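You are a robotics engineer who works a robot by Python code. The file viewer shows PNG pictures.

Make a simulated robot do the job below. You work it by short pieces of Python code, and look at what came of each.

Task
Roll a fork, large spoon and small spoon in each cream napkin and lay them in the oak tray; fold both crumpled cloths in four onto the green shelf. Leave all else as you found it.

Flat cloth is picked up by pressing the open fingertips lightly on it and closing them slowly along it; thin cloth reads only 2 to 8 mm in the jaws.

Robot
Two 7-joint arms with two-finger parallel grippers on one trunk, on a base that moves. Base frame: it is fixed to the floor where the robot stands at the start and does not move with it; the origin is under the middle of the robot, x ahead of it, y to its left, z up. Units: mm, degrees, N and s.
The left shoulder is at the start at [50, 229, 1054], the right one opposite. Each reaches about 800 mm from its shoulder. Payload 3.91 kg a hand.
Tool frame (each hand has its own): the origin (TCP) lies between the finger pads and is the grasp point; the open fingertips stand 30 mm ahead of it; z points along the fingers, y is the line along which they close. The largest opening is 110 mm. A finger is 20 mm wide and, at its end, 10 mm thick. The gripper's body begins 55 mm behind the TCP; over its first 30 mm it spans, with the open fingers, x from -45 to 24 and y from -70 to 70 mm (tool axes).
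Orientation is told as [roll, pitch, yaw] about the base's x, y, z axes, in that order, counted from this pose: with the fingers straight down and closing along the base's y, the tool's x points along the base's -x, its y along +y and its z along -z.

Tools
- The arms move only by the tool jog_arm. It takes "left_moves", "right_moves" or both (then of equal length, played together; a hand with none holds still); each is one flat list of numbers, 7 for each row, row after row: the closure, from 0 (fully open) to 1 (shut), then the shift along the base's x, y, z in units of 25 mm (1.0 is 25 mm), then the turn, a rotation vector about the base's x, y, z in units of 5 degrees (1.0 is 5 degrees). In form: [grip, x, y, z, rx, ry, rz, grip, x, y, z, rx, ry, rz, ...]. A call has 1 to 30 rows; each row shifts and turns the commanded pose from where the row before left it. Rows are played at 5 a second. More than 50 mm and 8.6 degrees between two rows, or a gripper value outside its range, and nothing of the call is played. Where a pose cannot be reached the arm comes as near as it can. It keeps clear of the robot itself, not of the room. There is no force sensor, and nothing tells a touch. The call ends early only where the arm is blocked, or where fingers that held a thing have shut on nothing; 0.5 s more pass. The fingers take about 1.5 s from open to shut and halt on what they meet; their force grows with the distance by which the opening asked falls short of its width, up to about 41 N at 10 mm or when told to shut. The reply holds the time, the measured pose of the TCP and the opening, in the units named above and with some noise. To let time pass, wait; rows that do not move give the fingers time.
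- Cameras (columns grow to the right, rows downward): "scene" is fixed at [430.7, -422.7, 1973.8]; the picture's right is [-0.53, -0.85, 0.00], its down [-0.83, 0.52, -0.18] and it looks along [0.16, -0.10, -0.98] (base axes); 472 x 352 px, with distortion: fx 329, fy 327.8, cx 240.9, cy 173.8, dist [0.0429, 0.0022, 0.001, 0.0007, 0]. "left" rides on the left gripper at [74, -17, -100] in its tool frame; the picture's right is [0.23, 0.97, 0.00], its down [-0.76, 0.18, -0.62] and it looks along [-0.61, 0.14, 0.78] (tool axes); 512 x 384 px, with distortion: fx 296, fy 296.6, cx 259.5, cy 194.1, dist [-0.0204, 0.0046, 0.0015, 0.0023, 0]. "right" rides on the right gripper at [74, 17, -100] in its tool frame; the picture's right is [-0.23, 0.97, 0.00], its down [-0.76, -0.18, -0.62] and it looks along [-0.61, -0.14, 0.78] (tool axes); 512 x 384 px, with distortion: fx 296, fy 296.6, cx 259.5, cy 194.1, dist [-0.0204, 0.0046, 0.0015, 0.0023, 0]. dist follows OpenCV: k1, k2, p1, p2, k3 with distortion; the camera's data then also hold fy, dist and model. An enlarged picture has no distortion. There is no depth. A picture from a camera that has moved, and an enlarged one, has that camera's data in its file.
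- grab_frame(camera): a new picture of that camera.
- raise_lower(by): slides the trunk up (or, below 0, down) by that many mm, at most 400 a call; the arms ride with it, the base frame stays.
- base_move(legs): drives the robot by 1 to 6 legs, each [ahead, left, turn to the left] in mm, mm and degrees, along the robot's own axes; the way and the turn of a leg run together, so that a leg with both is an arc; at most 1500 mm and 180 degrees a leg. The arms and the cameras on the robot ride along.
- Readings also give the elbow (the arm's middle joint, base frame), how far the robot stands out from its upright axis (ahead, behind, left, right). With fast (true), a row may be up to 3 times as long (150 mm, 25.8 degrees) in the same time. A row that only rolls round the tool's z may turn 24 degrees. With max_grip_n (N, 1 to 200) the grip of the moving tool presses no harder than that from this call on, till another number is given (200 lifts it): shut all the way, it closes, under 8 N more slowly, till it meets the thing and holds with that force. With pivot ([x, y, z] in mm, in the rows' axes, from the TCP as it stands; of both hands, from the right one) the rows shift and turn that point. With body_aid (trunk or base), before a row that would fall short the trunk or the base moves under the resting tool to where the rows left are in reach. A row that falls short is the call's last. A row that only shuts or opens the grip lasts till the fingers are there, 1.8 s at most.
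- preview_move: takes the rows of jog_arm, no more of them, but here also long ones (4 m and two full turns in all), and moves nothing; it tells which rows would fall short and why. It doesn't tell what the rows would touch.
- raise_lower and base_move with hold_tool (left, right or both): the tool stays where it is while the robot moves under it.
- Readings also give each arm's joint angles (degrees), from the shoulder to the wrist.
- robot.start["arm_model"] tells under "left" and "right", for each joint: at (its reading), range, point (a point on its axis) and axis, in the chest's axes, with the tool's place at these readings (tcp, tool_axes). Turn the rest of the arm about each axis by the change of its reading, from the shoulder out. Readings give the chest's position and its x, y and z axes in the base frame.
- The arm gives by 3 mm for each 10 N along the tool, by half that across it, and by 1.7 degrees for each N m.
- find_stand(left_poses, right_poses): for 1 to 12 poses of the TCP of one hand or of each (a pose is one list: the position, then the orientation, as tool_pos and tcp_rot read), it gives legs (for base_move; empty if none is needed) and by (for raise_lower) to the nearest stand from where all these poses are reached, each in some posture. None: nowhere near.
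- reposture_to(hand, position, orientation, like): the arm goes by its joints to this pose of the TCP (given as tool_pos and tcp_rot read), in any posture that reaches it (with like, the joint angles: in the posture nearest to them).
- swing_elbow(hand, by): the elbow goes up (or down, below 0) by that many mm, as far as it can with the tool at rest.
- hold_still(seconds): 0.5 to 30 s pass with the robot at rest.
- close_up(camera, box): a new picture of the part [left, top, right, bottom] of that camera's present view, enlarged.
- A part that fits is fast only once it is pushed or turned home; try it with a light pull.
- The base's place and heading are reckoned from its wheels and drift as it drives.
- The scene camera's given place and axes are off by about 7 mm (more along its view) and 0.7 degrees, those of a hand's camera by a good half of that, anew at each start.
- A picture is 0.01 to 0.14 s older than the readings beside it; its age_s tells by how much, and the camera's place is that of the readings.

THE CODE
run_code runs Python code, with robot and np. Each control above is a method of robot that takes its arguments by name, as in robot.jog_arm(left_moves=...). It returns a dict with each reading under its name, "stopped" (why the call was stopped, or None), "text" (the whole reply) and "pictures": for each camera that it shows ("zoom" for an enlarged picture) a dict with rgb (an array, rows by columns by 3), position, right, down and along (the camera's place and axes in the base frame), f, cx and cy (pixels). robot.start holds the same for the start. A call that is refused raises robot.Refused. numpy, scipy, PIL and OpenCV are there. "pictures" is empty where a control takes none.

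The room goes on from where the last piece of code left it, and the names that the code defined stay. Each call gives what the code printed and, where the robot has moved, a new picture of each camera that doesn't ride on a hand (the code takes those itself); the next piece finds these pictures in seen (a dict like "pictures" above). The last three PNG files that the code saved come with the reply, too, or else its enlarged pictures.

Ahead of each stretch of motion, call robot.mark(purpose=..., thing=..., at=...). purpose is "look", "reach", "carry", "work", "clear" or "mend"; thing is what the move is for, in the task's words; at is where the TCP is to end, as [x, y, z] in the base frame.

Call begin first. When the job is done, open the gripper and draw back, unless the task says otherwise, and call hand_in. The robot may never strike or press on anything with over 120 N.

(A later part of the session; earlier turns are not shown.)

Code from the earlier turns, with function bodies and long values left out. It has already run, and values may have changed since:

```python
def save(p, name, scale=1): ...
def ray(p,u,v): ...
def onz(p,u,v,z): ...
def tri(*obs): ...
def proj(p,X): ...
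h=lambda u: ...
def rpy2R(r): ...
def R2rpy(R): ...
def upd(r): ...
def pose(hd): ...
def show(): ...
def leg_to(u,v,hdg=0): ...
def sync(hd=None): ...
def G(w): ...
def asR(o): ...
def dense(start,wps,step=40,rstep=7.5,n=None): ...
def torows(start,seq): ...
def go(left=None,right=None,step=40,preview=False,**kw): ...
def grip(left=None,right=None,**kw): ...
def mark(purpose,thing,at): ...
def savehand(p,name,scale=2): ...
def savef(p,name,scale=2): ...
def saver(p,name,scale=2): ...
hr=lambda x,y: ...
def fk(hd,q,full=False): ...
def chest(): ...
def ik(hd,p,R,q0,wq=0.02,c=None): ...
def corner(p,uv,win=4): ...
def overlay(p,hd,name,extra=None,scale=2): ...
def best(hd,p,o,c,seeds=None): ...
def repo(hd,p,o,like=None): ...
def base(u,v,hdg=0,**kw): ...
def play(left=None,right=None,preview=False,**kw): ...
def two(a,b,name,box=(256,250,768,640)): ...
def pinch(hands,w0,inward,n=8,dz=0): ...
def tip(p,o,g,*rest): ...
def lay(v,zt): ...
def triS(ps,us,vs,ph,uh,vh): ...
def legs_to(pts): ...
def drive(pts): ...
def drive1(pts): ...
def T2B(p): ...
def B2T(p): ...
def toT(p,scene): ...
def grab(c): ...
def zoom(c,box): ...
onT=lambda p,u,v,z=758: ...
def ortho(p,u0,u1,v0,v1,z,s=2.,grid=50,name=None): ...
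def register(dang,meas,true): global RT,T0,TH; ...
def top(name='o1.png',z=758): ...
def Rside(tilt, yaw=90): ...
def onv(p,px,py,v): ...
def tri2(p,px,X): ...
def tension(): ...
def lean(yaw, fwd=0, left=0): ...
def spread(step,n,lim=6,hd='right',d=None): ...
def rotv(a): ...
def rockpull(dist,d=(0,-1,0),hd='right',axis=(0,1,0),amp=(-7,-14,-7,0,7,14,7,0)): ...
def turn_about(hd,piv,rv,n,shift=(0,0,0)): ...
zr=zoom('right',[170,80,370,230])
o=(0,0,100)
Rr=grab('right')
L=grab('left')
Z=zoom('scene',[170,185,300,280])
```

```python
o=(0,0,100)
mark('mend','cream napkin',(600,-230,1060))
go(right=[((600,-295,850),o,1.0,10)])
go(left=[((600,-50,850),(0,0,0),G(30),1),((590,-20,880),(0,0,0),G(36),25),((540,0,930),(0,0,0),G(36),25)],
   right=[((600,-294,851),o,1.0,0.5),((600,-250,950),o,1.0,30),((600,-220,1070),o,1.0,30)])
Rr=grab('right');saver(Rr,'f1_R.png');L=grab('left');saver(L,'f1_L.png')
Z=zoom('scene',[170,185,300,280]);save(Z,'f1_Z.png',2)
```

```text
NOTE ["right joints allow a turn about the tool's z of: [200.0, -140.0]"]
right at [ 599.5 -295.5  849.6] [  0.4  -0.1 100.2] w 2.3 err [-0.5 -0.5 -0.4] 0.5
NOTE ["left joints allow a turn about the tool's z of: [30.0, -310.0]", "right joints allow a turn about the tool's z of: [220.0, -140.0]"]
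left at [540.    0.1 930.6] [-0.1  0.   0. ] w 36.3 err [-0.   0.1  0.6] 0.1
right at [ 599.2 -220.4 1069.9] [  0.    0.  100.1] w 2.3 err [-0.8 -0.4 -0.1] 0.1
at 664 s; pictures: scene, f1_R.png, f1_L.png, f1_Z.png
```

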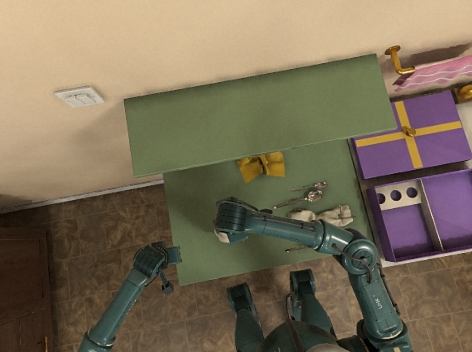

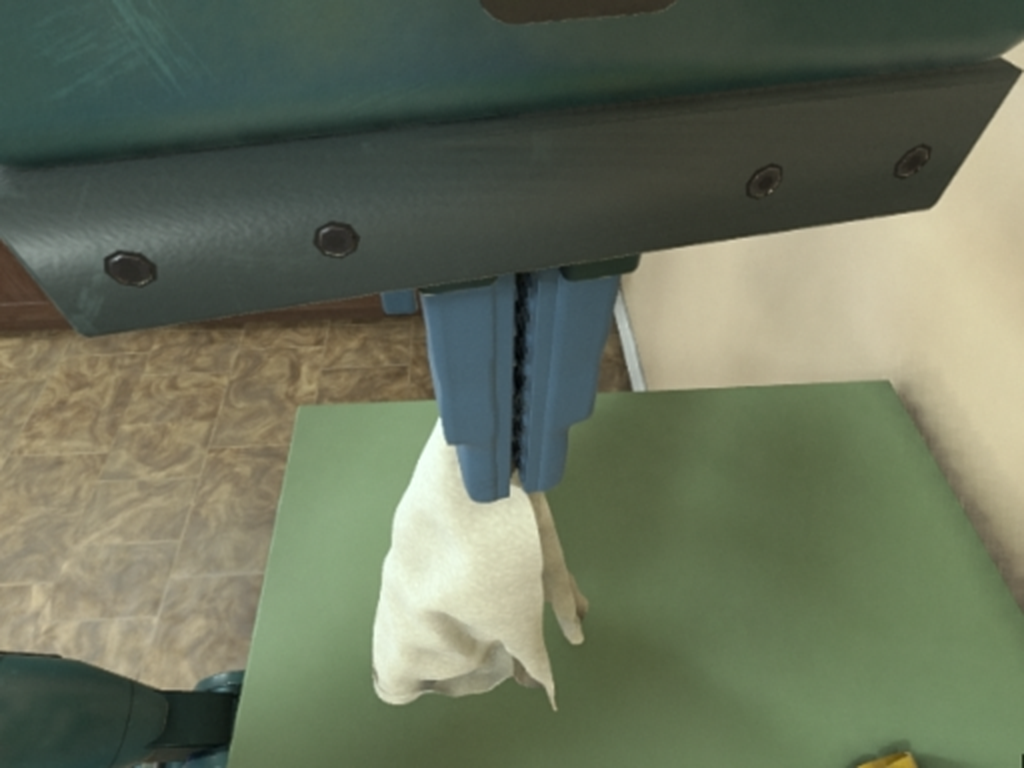

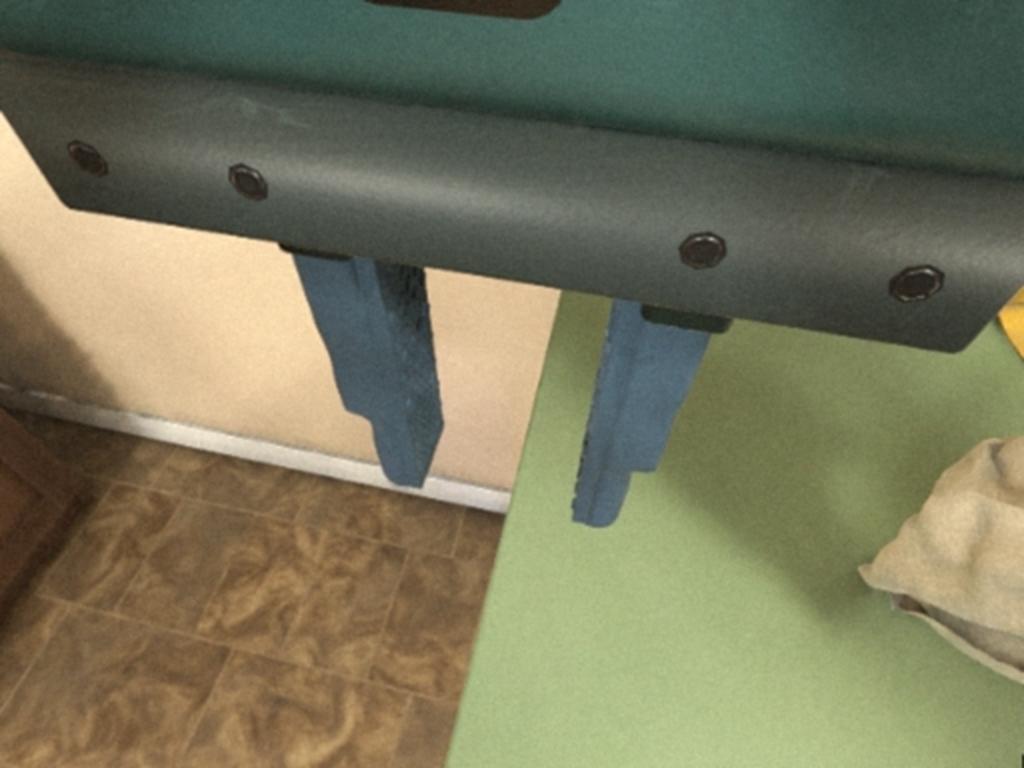

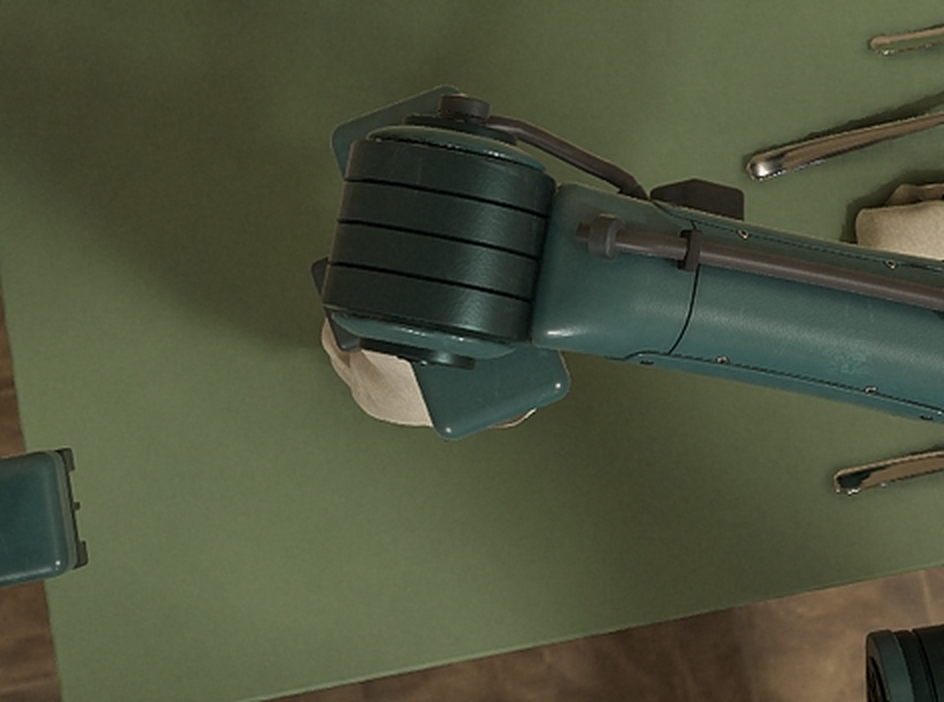

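```python
o=(0,0,100)
mark('mend','cream napkin',(470,-185,803))
go(right=[((650,-190,1045),o,1.0,25),((650,-185,1000),o,1.0,20),((565,-185,935),o,1.0,25),((500,-185,850),o,1.0,25),((465,-185,803),o,1.0,15)])
go(right=[((465,-185,803),o,G(30),1),((470,-200,850),(0,0,85),G(36),20),((520,-330,900),(0,0,20),G(36),35)])
Rr=grab('right');saver(Rr,'f2_R.png');L=grab('left');saver(L,'f2_L.png')
Z=zoom('scene',[190,185,275,275]); ortho(Z,430,730,-320,-40,772,3,grid=20,name='f2_top.png')
```

```text
NOTE ["right joints allow a turn about the tool's z of: [170.0, -170.0]"]
right at [ 464.4 -185.8  803. ] [  0.   -0.1 100.1] w 2.3 err [-0.6 -0.8  0. ] 0.1
NOTE ["right joints allow a turn about the tool's z of: [140.0, -240.0]"]
right at [ 519.2 -330.8  899.7] [ 0.1 -0.1 19.8] w 36.3 err [-0.8 -0.8 -0.3] 0.2
at 671 s; pictures: scene, f2_R.png, f2_L.png, f2_top.png
```

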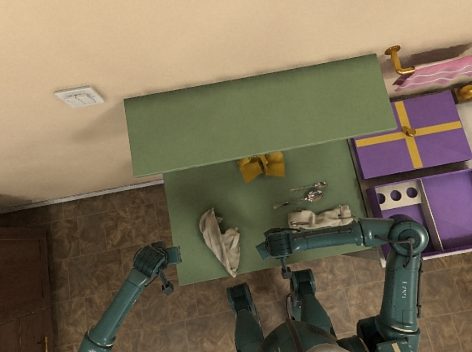

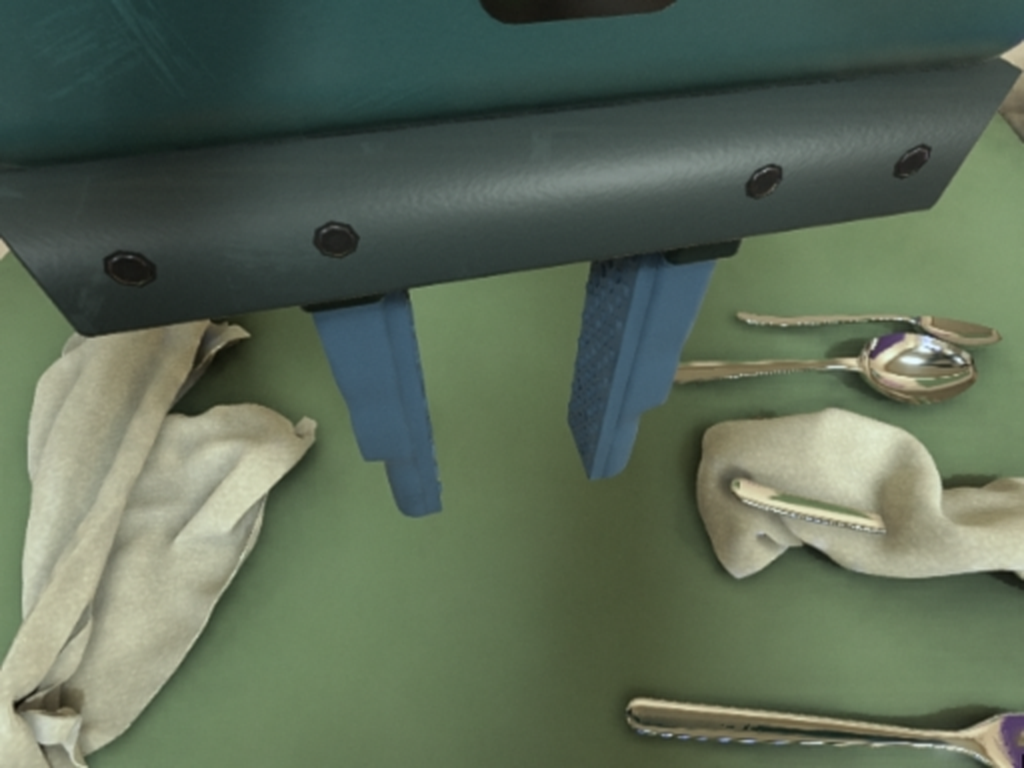

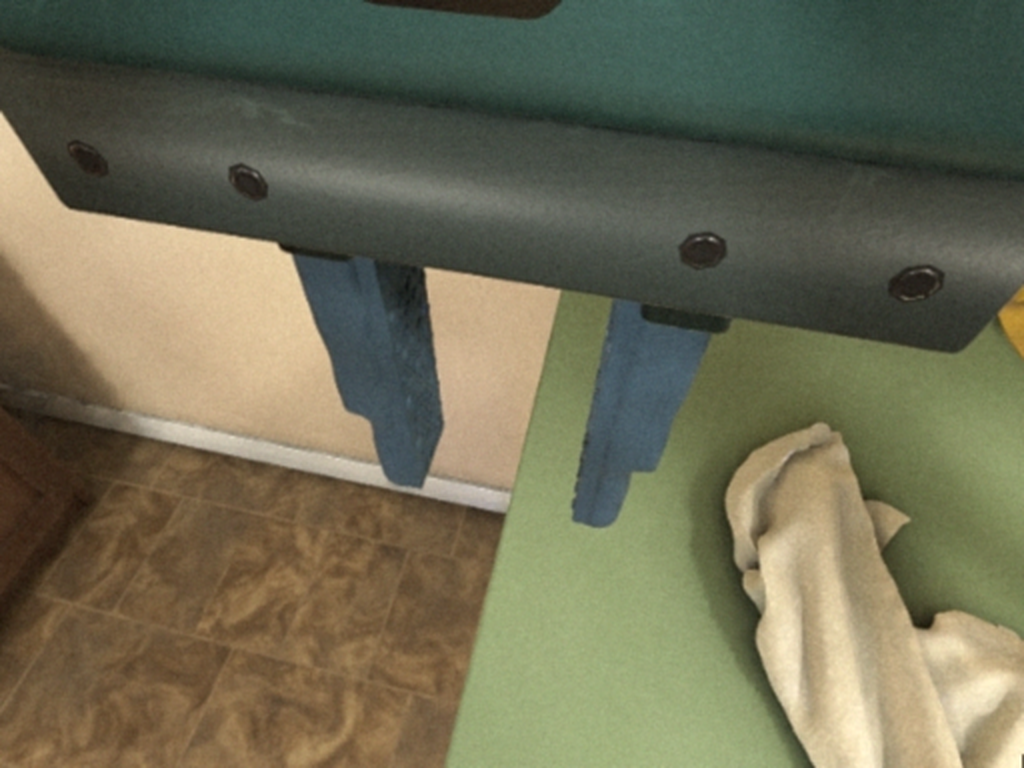

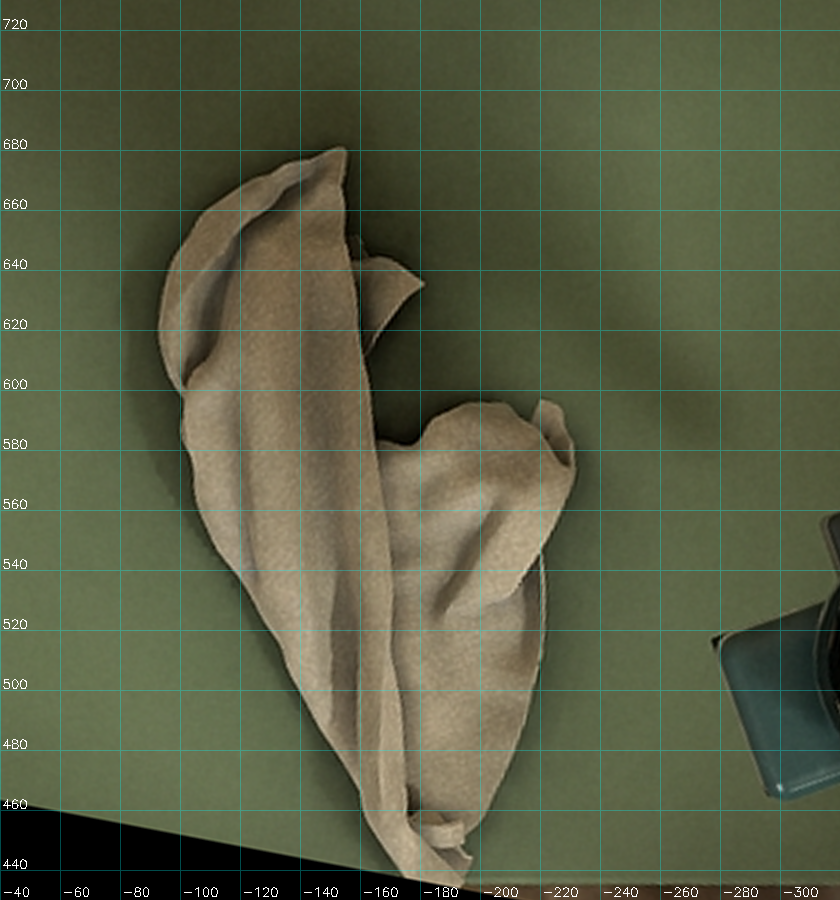

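```python
Z=zoom('scene',[192,203,252,248]); ortho(Z,550,700,-250,-80,770,6,grid=0,name='f3_a.png')
Z2=zoom('scene',[195,235,255,280]); ortho(Z2,425,580,-250,-80,770,6,grid=0,name='f3_b.png')
zr=zoom('right',[340,0,512,230]); saver(zr,'f3_c.png',2)
```

```text
at 671 s; pictures: f3_a.png, f3_b.png, f3_c.png
```

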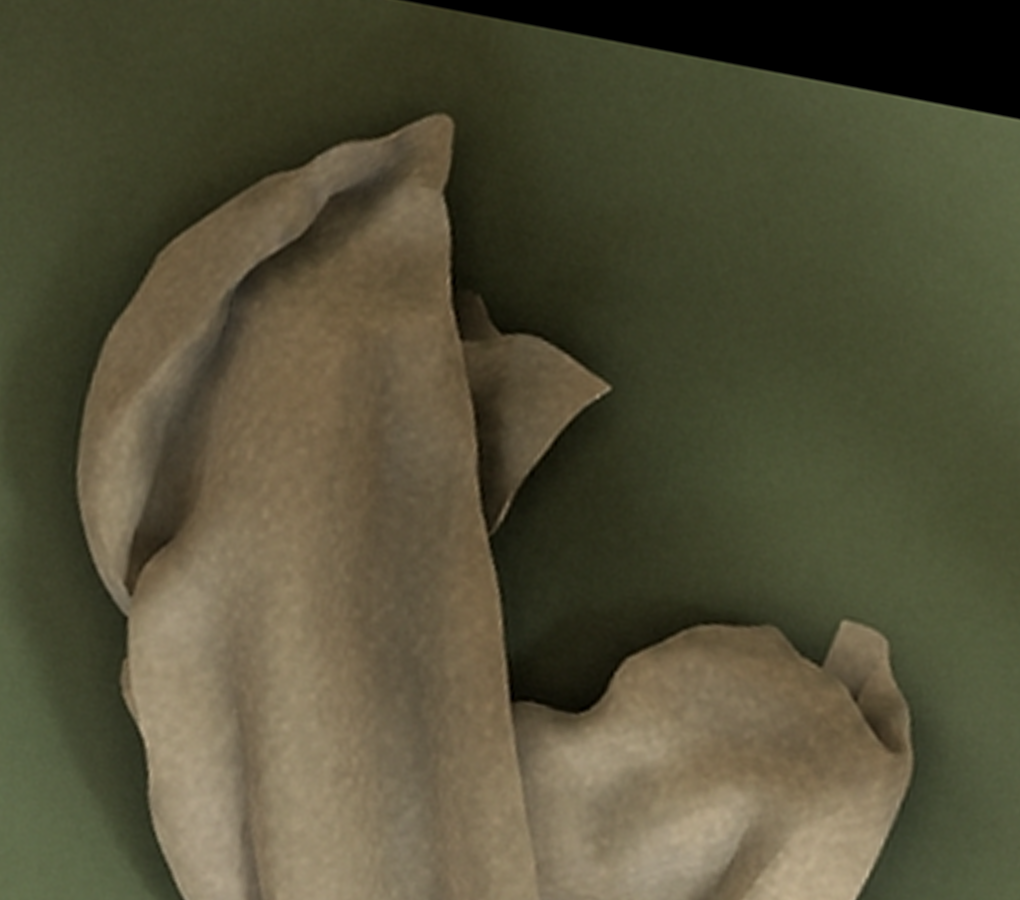

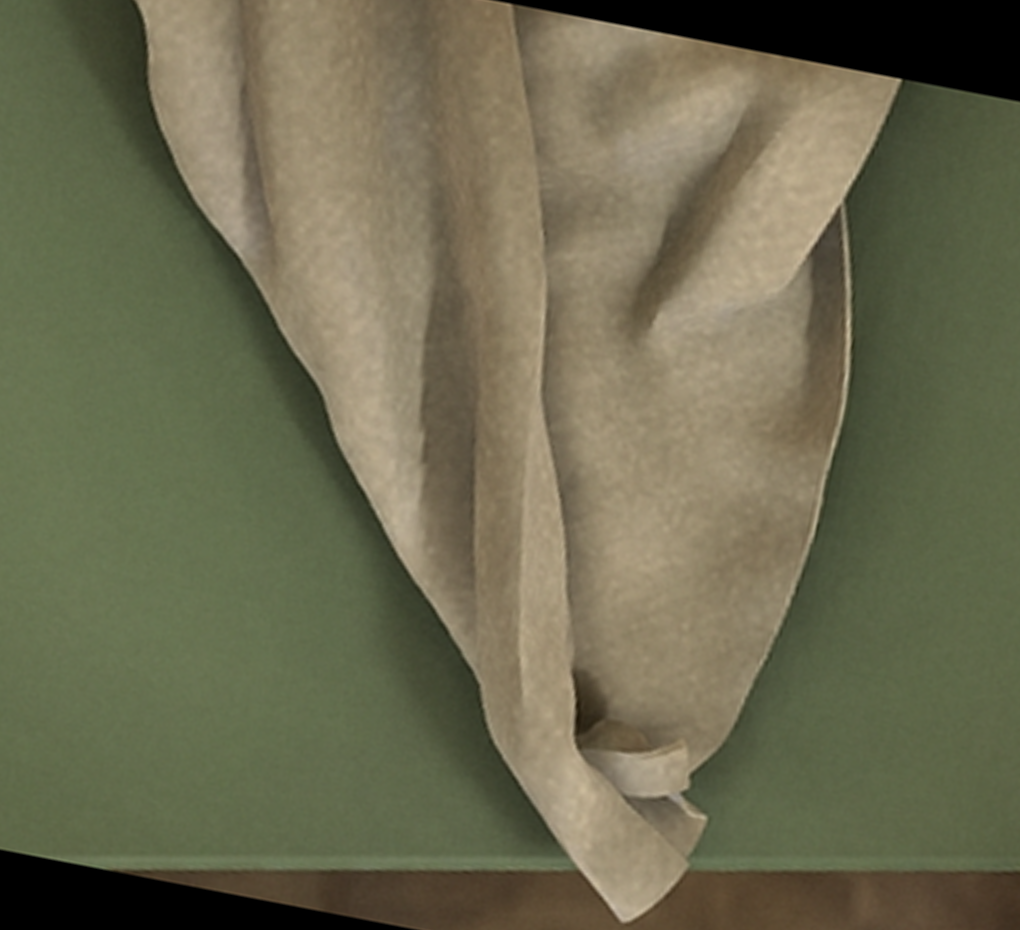

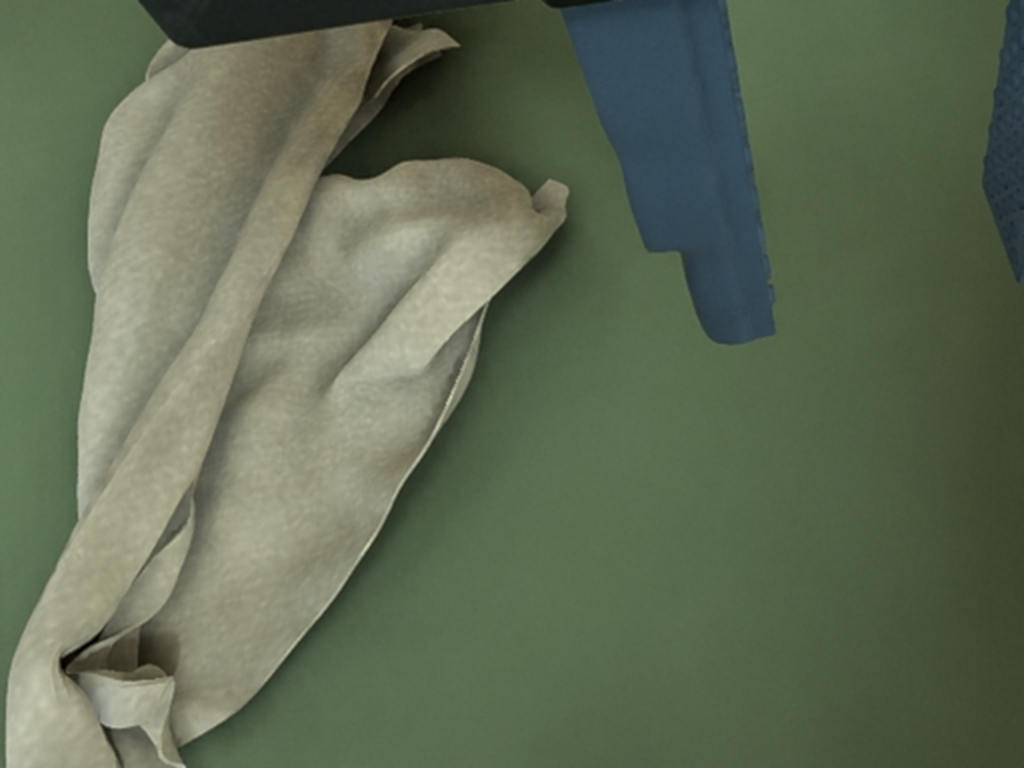

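```python
print(onT(zr,*hr(458,45),762),onT(zr,*hr(458,45),772),tri2(zr,hr(458,45),(635.5,-182,770)),tri2(zr,hr(552,181),(596.5,-221,770)))
o=(0,0,90)
mark('mend','cream napkin',(629,-170,788))
go(left=[((610,-140,860),(0,0,70),G(36),35),((629,-169,820),o,G(36),20),((629,-169,805),o,G(36),12)])
L=grab('left');saver(L,'f4_L.png')
```

```text
[ 647.3 -175.8  762. ] [ 638.7 -182.7  772. ] (array([ 636.9, -184.2,  774.2]), np.float64(2.6)) (array([ 598.8, -223.6,  760. ]), np.float64(3.4))
NOTE ["left joints allow a turn about the tool's z of: [130.0, -210.0]"]
left at [ 629.6 -169.2  805.7] [-0.2 -0.1 90. ] w 36.3 err [ 0.6 -0.2  0.7] 0.2
at 674 s; pictures: scene, f4_L.png
```

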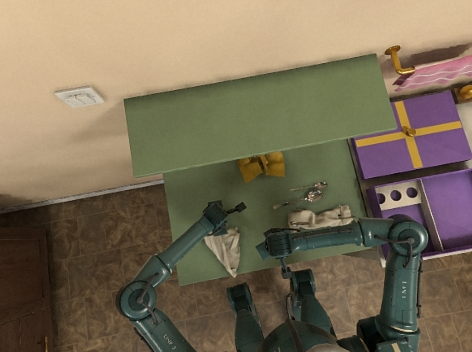

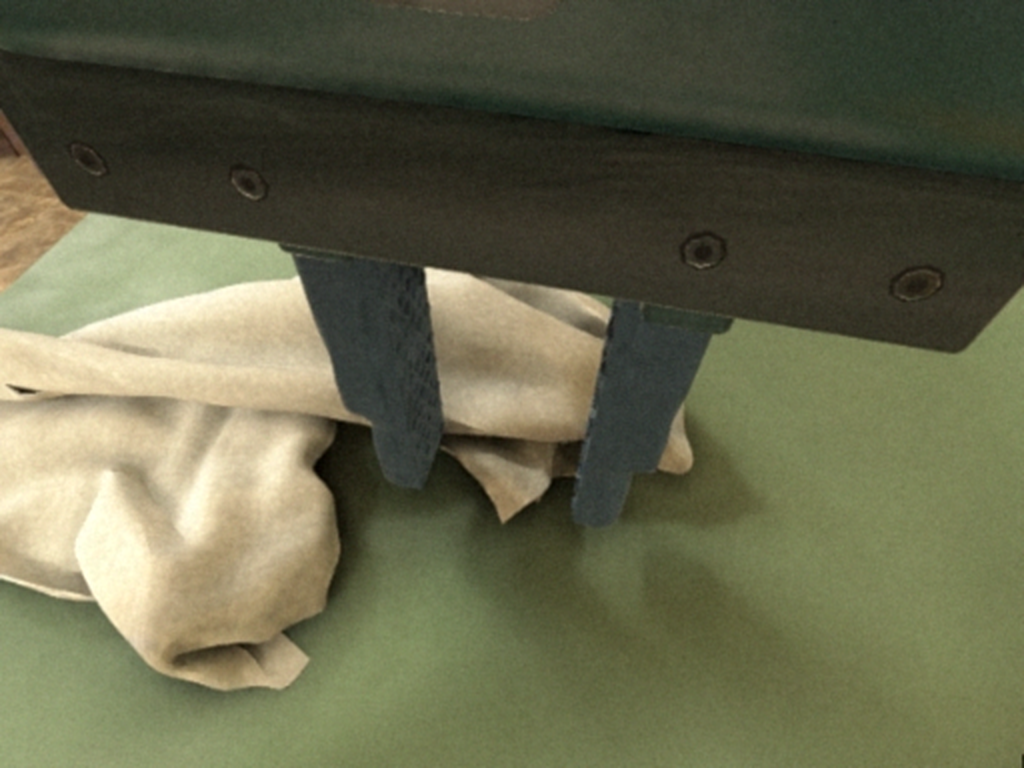

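```python
o=(0,0,90)
go(left=[((629.5,-169.5,789),o,G(34),8)])
pinch(['left'],34,{},n=5)
go(left=[((630,-165,850),o,1.0,20),((630,-90,900),o,1.0,25),((620,-30,880),(0,0,60),1.0,25)],max_grip_n=40)
Rr=grab('right');saver(Rr,'f5_R.png');L=grab('left');saver(L,'f5_L.png')
Z=zoom('scene',[175,185,275,280]); ortho(Z,430,730,-320,20,772,3,grid=20,name='f5_top.png')
```

```text
NOTE ["left joints allow a turn about the tool's z of: [130.0, -210.0]"]
left at [ 630.1 -169.3  790.3] [-0.3 -0.1 90. ] w 33.3 err [0.6 0.2 1.3] 0.3
NOTE ["left joints allow a turn about the tool's z of: [130.0, -210.0]"]
left at [ 629.9 -169.2  790.6] [-0.3 -0.2 89.9] w 2.6 err [0.4 0.3 1.6] 0.4
NOTE ["left joints allow a turn about the tool's z of: [90.0, -260.0]"]
left at [620.3 -30.2 880.5] [-0.2  0.  60.2] w 2.3 err [ 0.3 -0.2  0.5] 0.3
at 681 s; pictures: scene, f5_R.png, f5_L.png, f5_top.png
```

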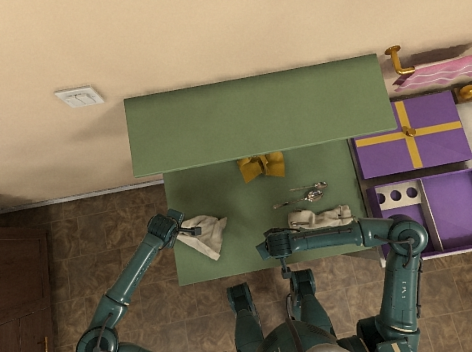

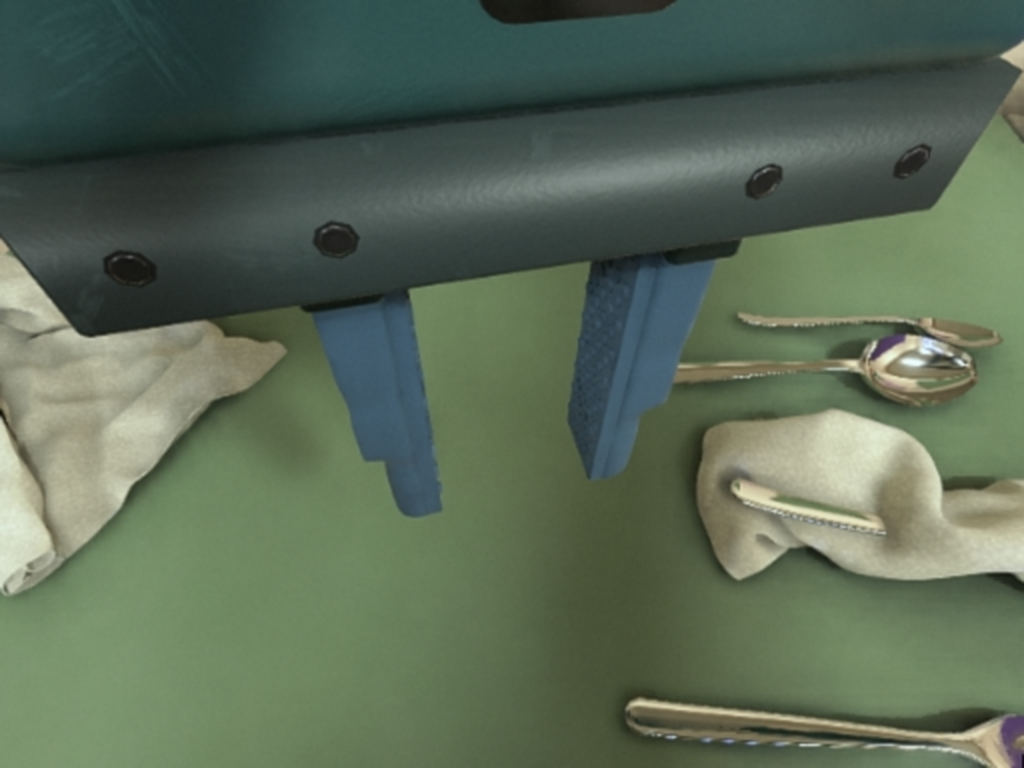

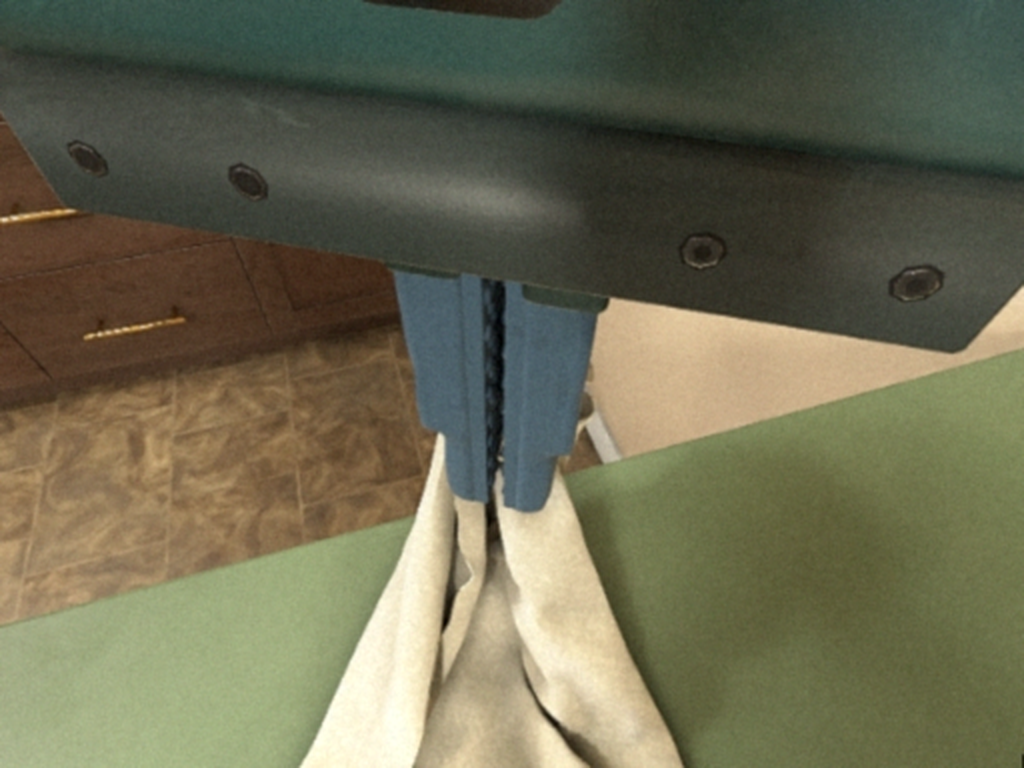

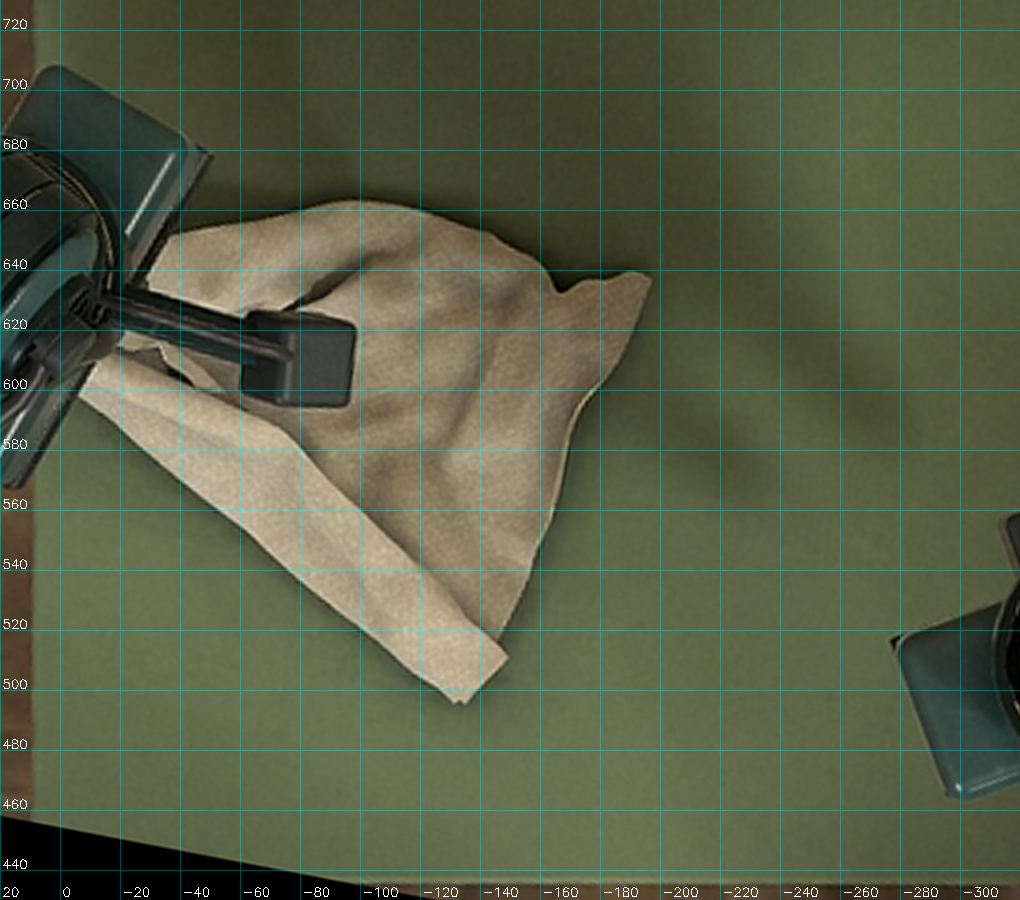

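```python
o=(0,0,120)
mark('mend','cream napkin',(632,-189,790))
go(right=[((620,-220,850),(0,0,100),G(36),35),((632,-189,815),o,G(36),20),((632,-189,790.5),o,G(36),10)],left=[((620,-28,875),(0,0,15),1.0,25)])
Rr=grab('right');saver(Rr,'f6_R0.png')
pinch(['right'],36,{},n=5)
go(right=[((625,-205,830),o,1.0,15),((620,-235,875),(0,0,100),1.0,20)],max_grip_n=40); print(tension())
spread(16,9,8)
L=grab('left');saver(L,'f6_L.png')
Z=zoom('scene',[170,185,300,280]);save(Z,'f6_Z.png',2)
```

```text
NOTE ["left joints allow a turn about the tool's z of: [40.0, -300.0]", "right joints allow a turn about the tool's z of: [230.0, -110.0]"]
left at [619.9 -28.3 876.6] [-0.2 -0.1 15.1] w 2.0 err [-0.1 -0.3  1.6] 0.2
right at [ 632.1 -190.3  791.6] [  0.4  -0.  120.1] w 36.3 err [ 0.1 -1.3  1.1] 0.4
NOTE ["right joints allow a turn about the tool's z of: [230.0, -110.0]"]
right at [ 631.5 -190.2  791.4] [  0.1   0.1 120.1] w 1.7 err [-0.5 -1.2  0.9] 0.2
NOTE ["right joints allow a turn about the tool's z of: [220.0, -140.0]"]
right at [ 620.1 -236.2  874.6] [ 0.4 -0.2 99.9] w 1.7 err [ 0.1 -1.2 -0.4] 0.5
-0.9941322830040669
sep 224.0 tension mm -0.6 w 2.0 1.7
sep 236.0 tension mm 3.2 w 2.3 1.7
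sep 245.0 tension mm 10.4 w 2.6 1.7
at 692 s; pictures: scene, f6_R0.png, f6_L.png, f6_Z.png
```

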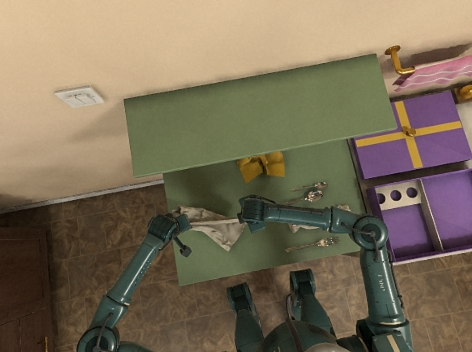

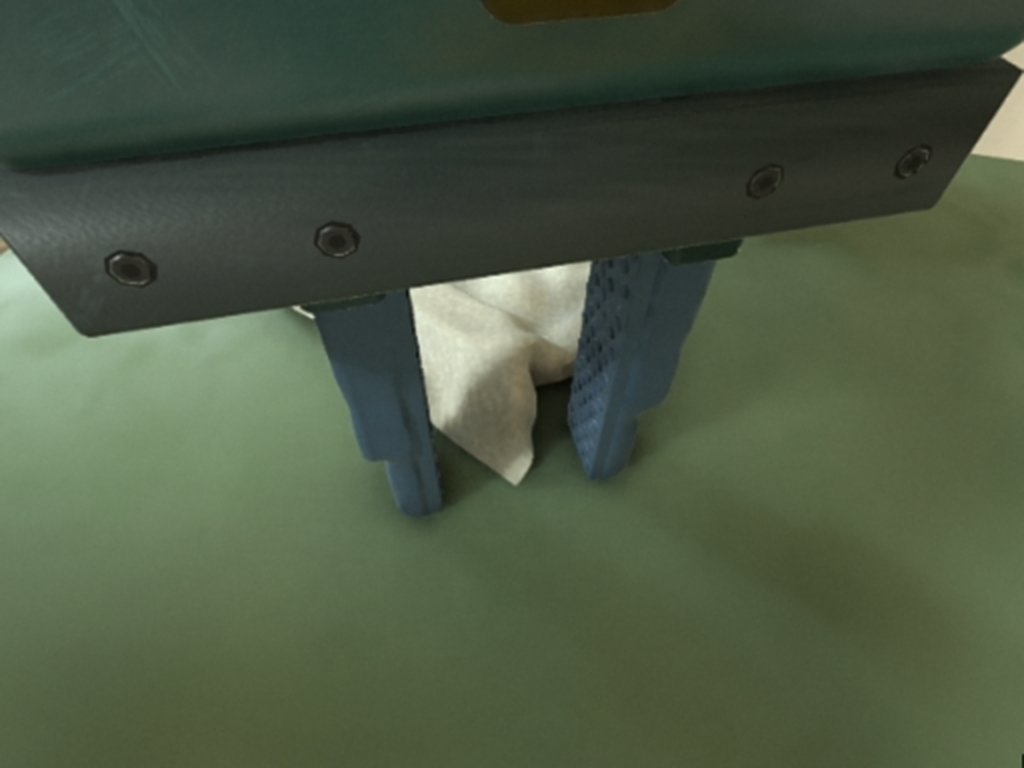

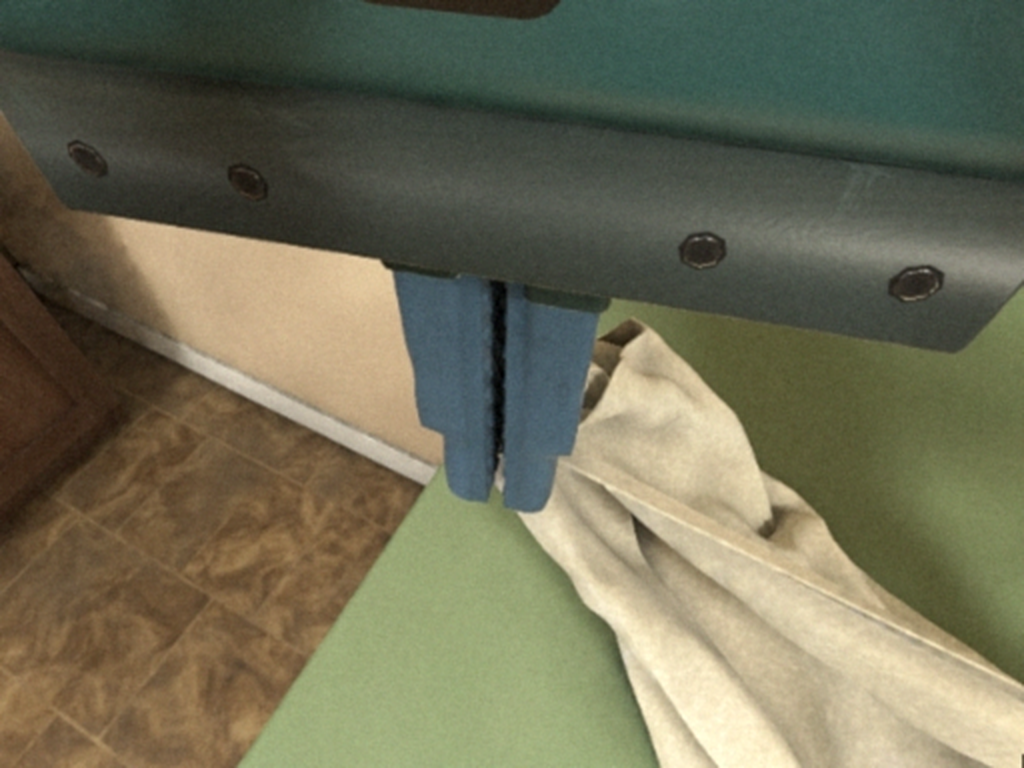

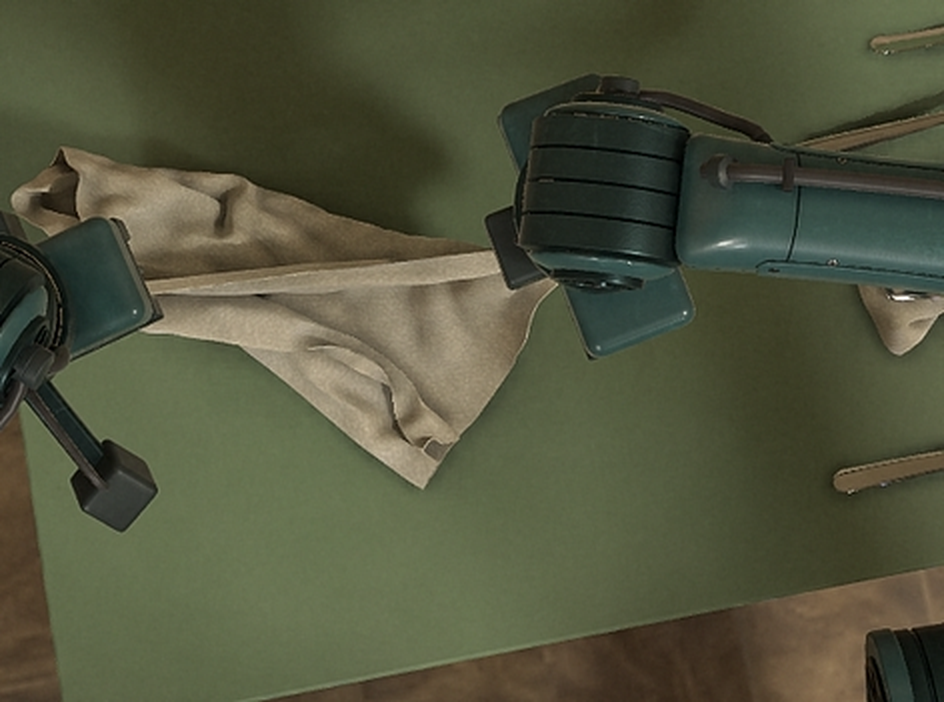

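```python
mark('mend','cream napkin',(600,-285,1080))
go(left=[((620,-32,885),(0,0,15),1.0,10),((610,-50,980),(0,0,15),1.0,30),((600,-50,1090),(0,0,15),1.0,30)],
   right=[((620,-266,885),(0,0,100),1.0,10),((610,-284,980),(0,0,90),1.0,30),((600,-284,1090),(0,0,80),1.0,30)]); print(tension())
Rr=grab('right');saver(Rr,'f7_R.png');L=grab('left');saver(L,'f7_L.png')
Z=zoom('scene',[160,185,300,290]);save(Z,'f7_Z.png',2)
```

```text
NOTE ["left joints allow a turn about the tool's z of: [50.0, -310.0]", "right joints allow a turn about the tool's z of: [200.0, -160.0]"]
left at [ 599.2  -51.1 1091.4] [-0.4  0.  15. ] w 2.3 err [-0.8 -1.1  1.4] 0.4
right at [ 600.3 -283.8 1090.4] [ 0.3  0.1 80. ] w 1.7 err [0.3 0.2 0.4] 0.3
1.320616904248964
at 695 s; pictures: scene, f7_R.png, f7_L.png, f7_Z.png
```

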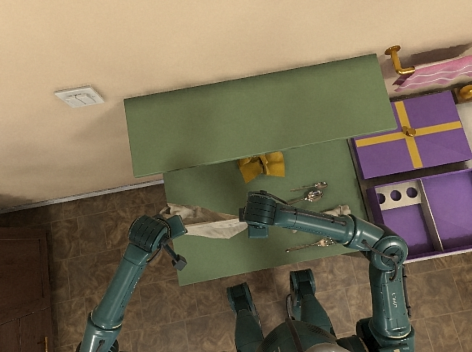

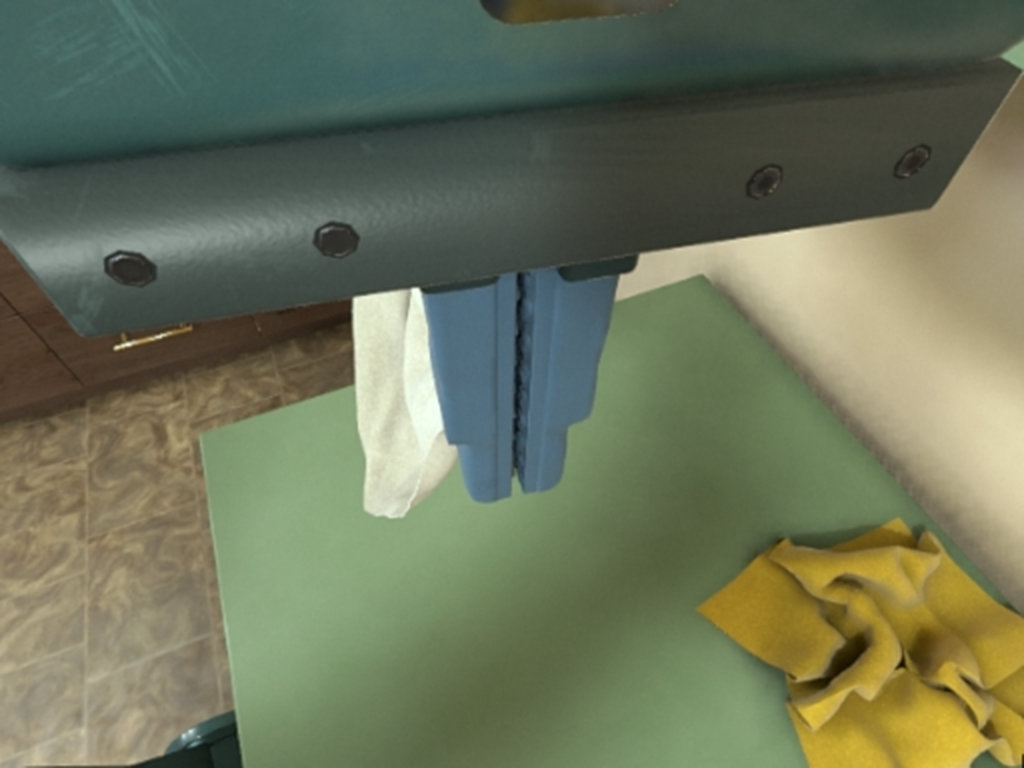

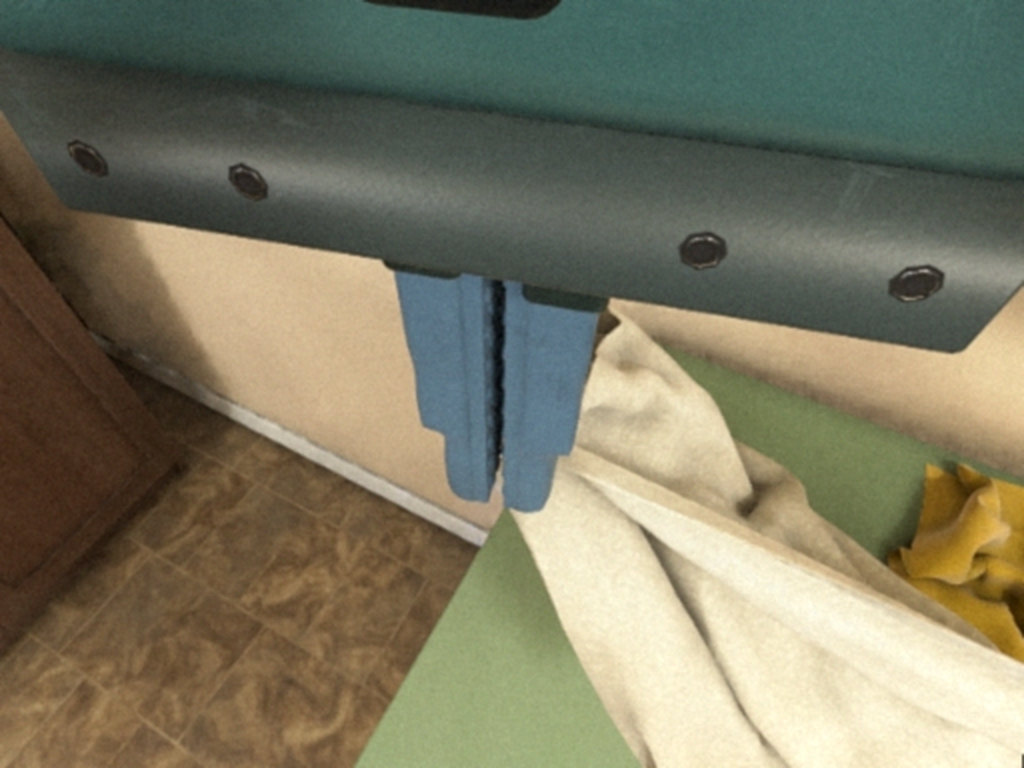

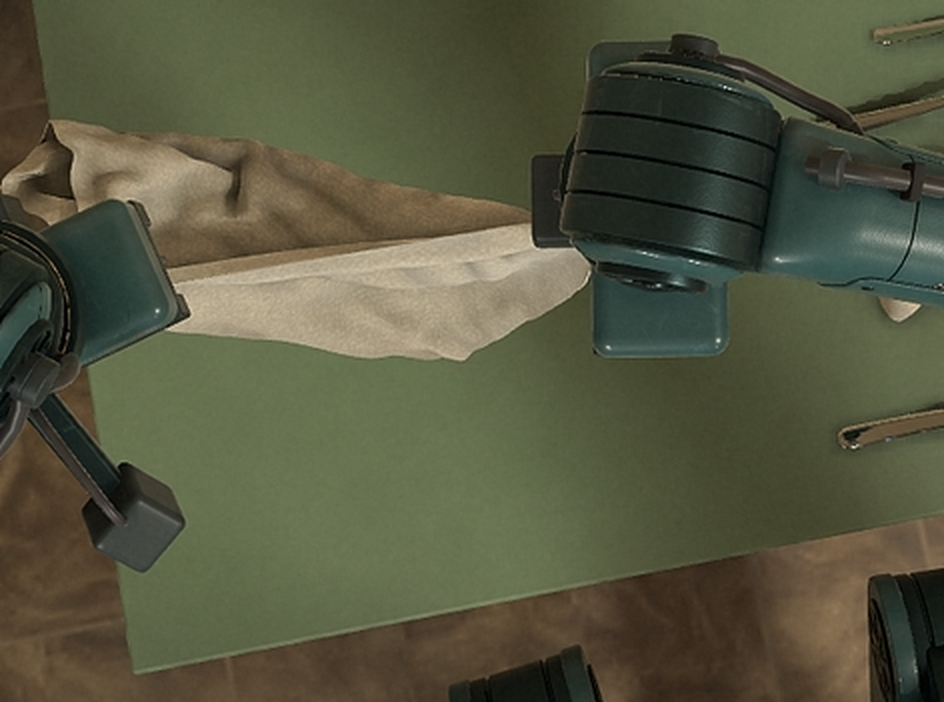

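```python
mark('mend','cream napkin',(560,-335,805))
go(left=[((620,-100,930),(0,0,15),1.0,35),((610,-105,850),lean(15,10,-10),1.0,25),((570,-105,803),lean(15,20,-20),1.0,20)],
   right=[((620,-332,930),(0,0,80),1.0,35),((610,-337,850),(0,0,80),1.0,25),((578,-340,805),(0,0,80),1.0,20)]); print(tension())
L=grab('left');saver(L,'f8_L.png')
Z=zoom('scene',[185,200,235,245]); ortho(Z,550,690,-210,-50,780,6,grid=0,name='f8_a.png')
Z=zoom('scene',[175,185,295,280]); ortho(Z,450,730,-380,-20,772,2.8,grid=20,name='f8_top.png')
```

```text
NOTE ["left joints allow a turn about the tool's z of: [70.0, -280.0]", "right joints allow a turn about the tool's z of: [170.0, -170.0]"]
left at [ 569.4 -105.1  804.6] [-25.3 -13.8  18. ] w 2.3 err [-0.6 -0.1  1.6] 0.3
right at [ 578.  -340.4  804.8] [ 0.   0.1 80.1] w 1.7 err [ 0.  -0.4 -0.2] 0.1
-0.27133584979292913
at 698 s; pictures: scene, f8_L.png, f8_a.png, f8_top.png
```

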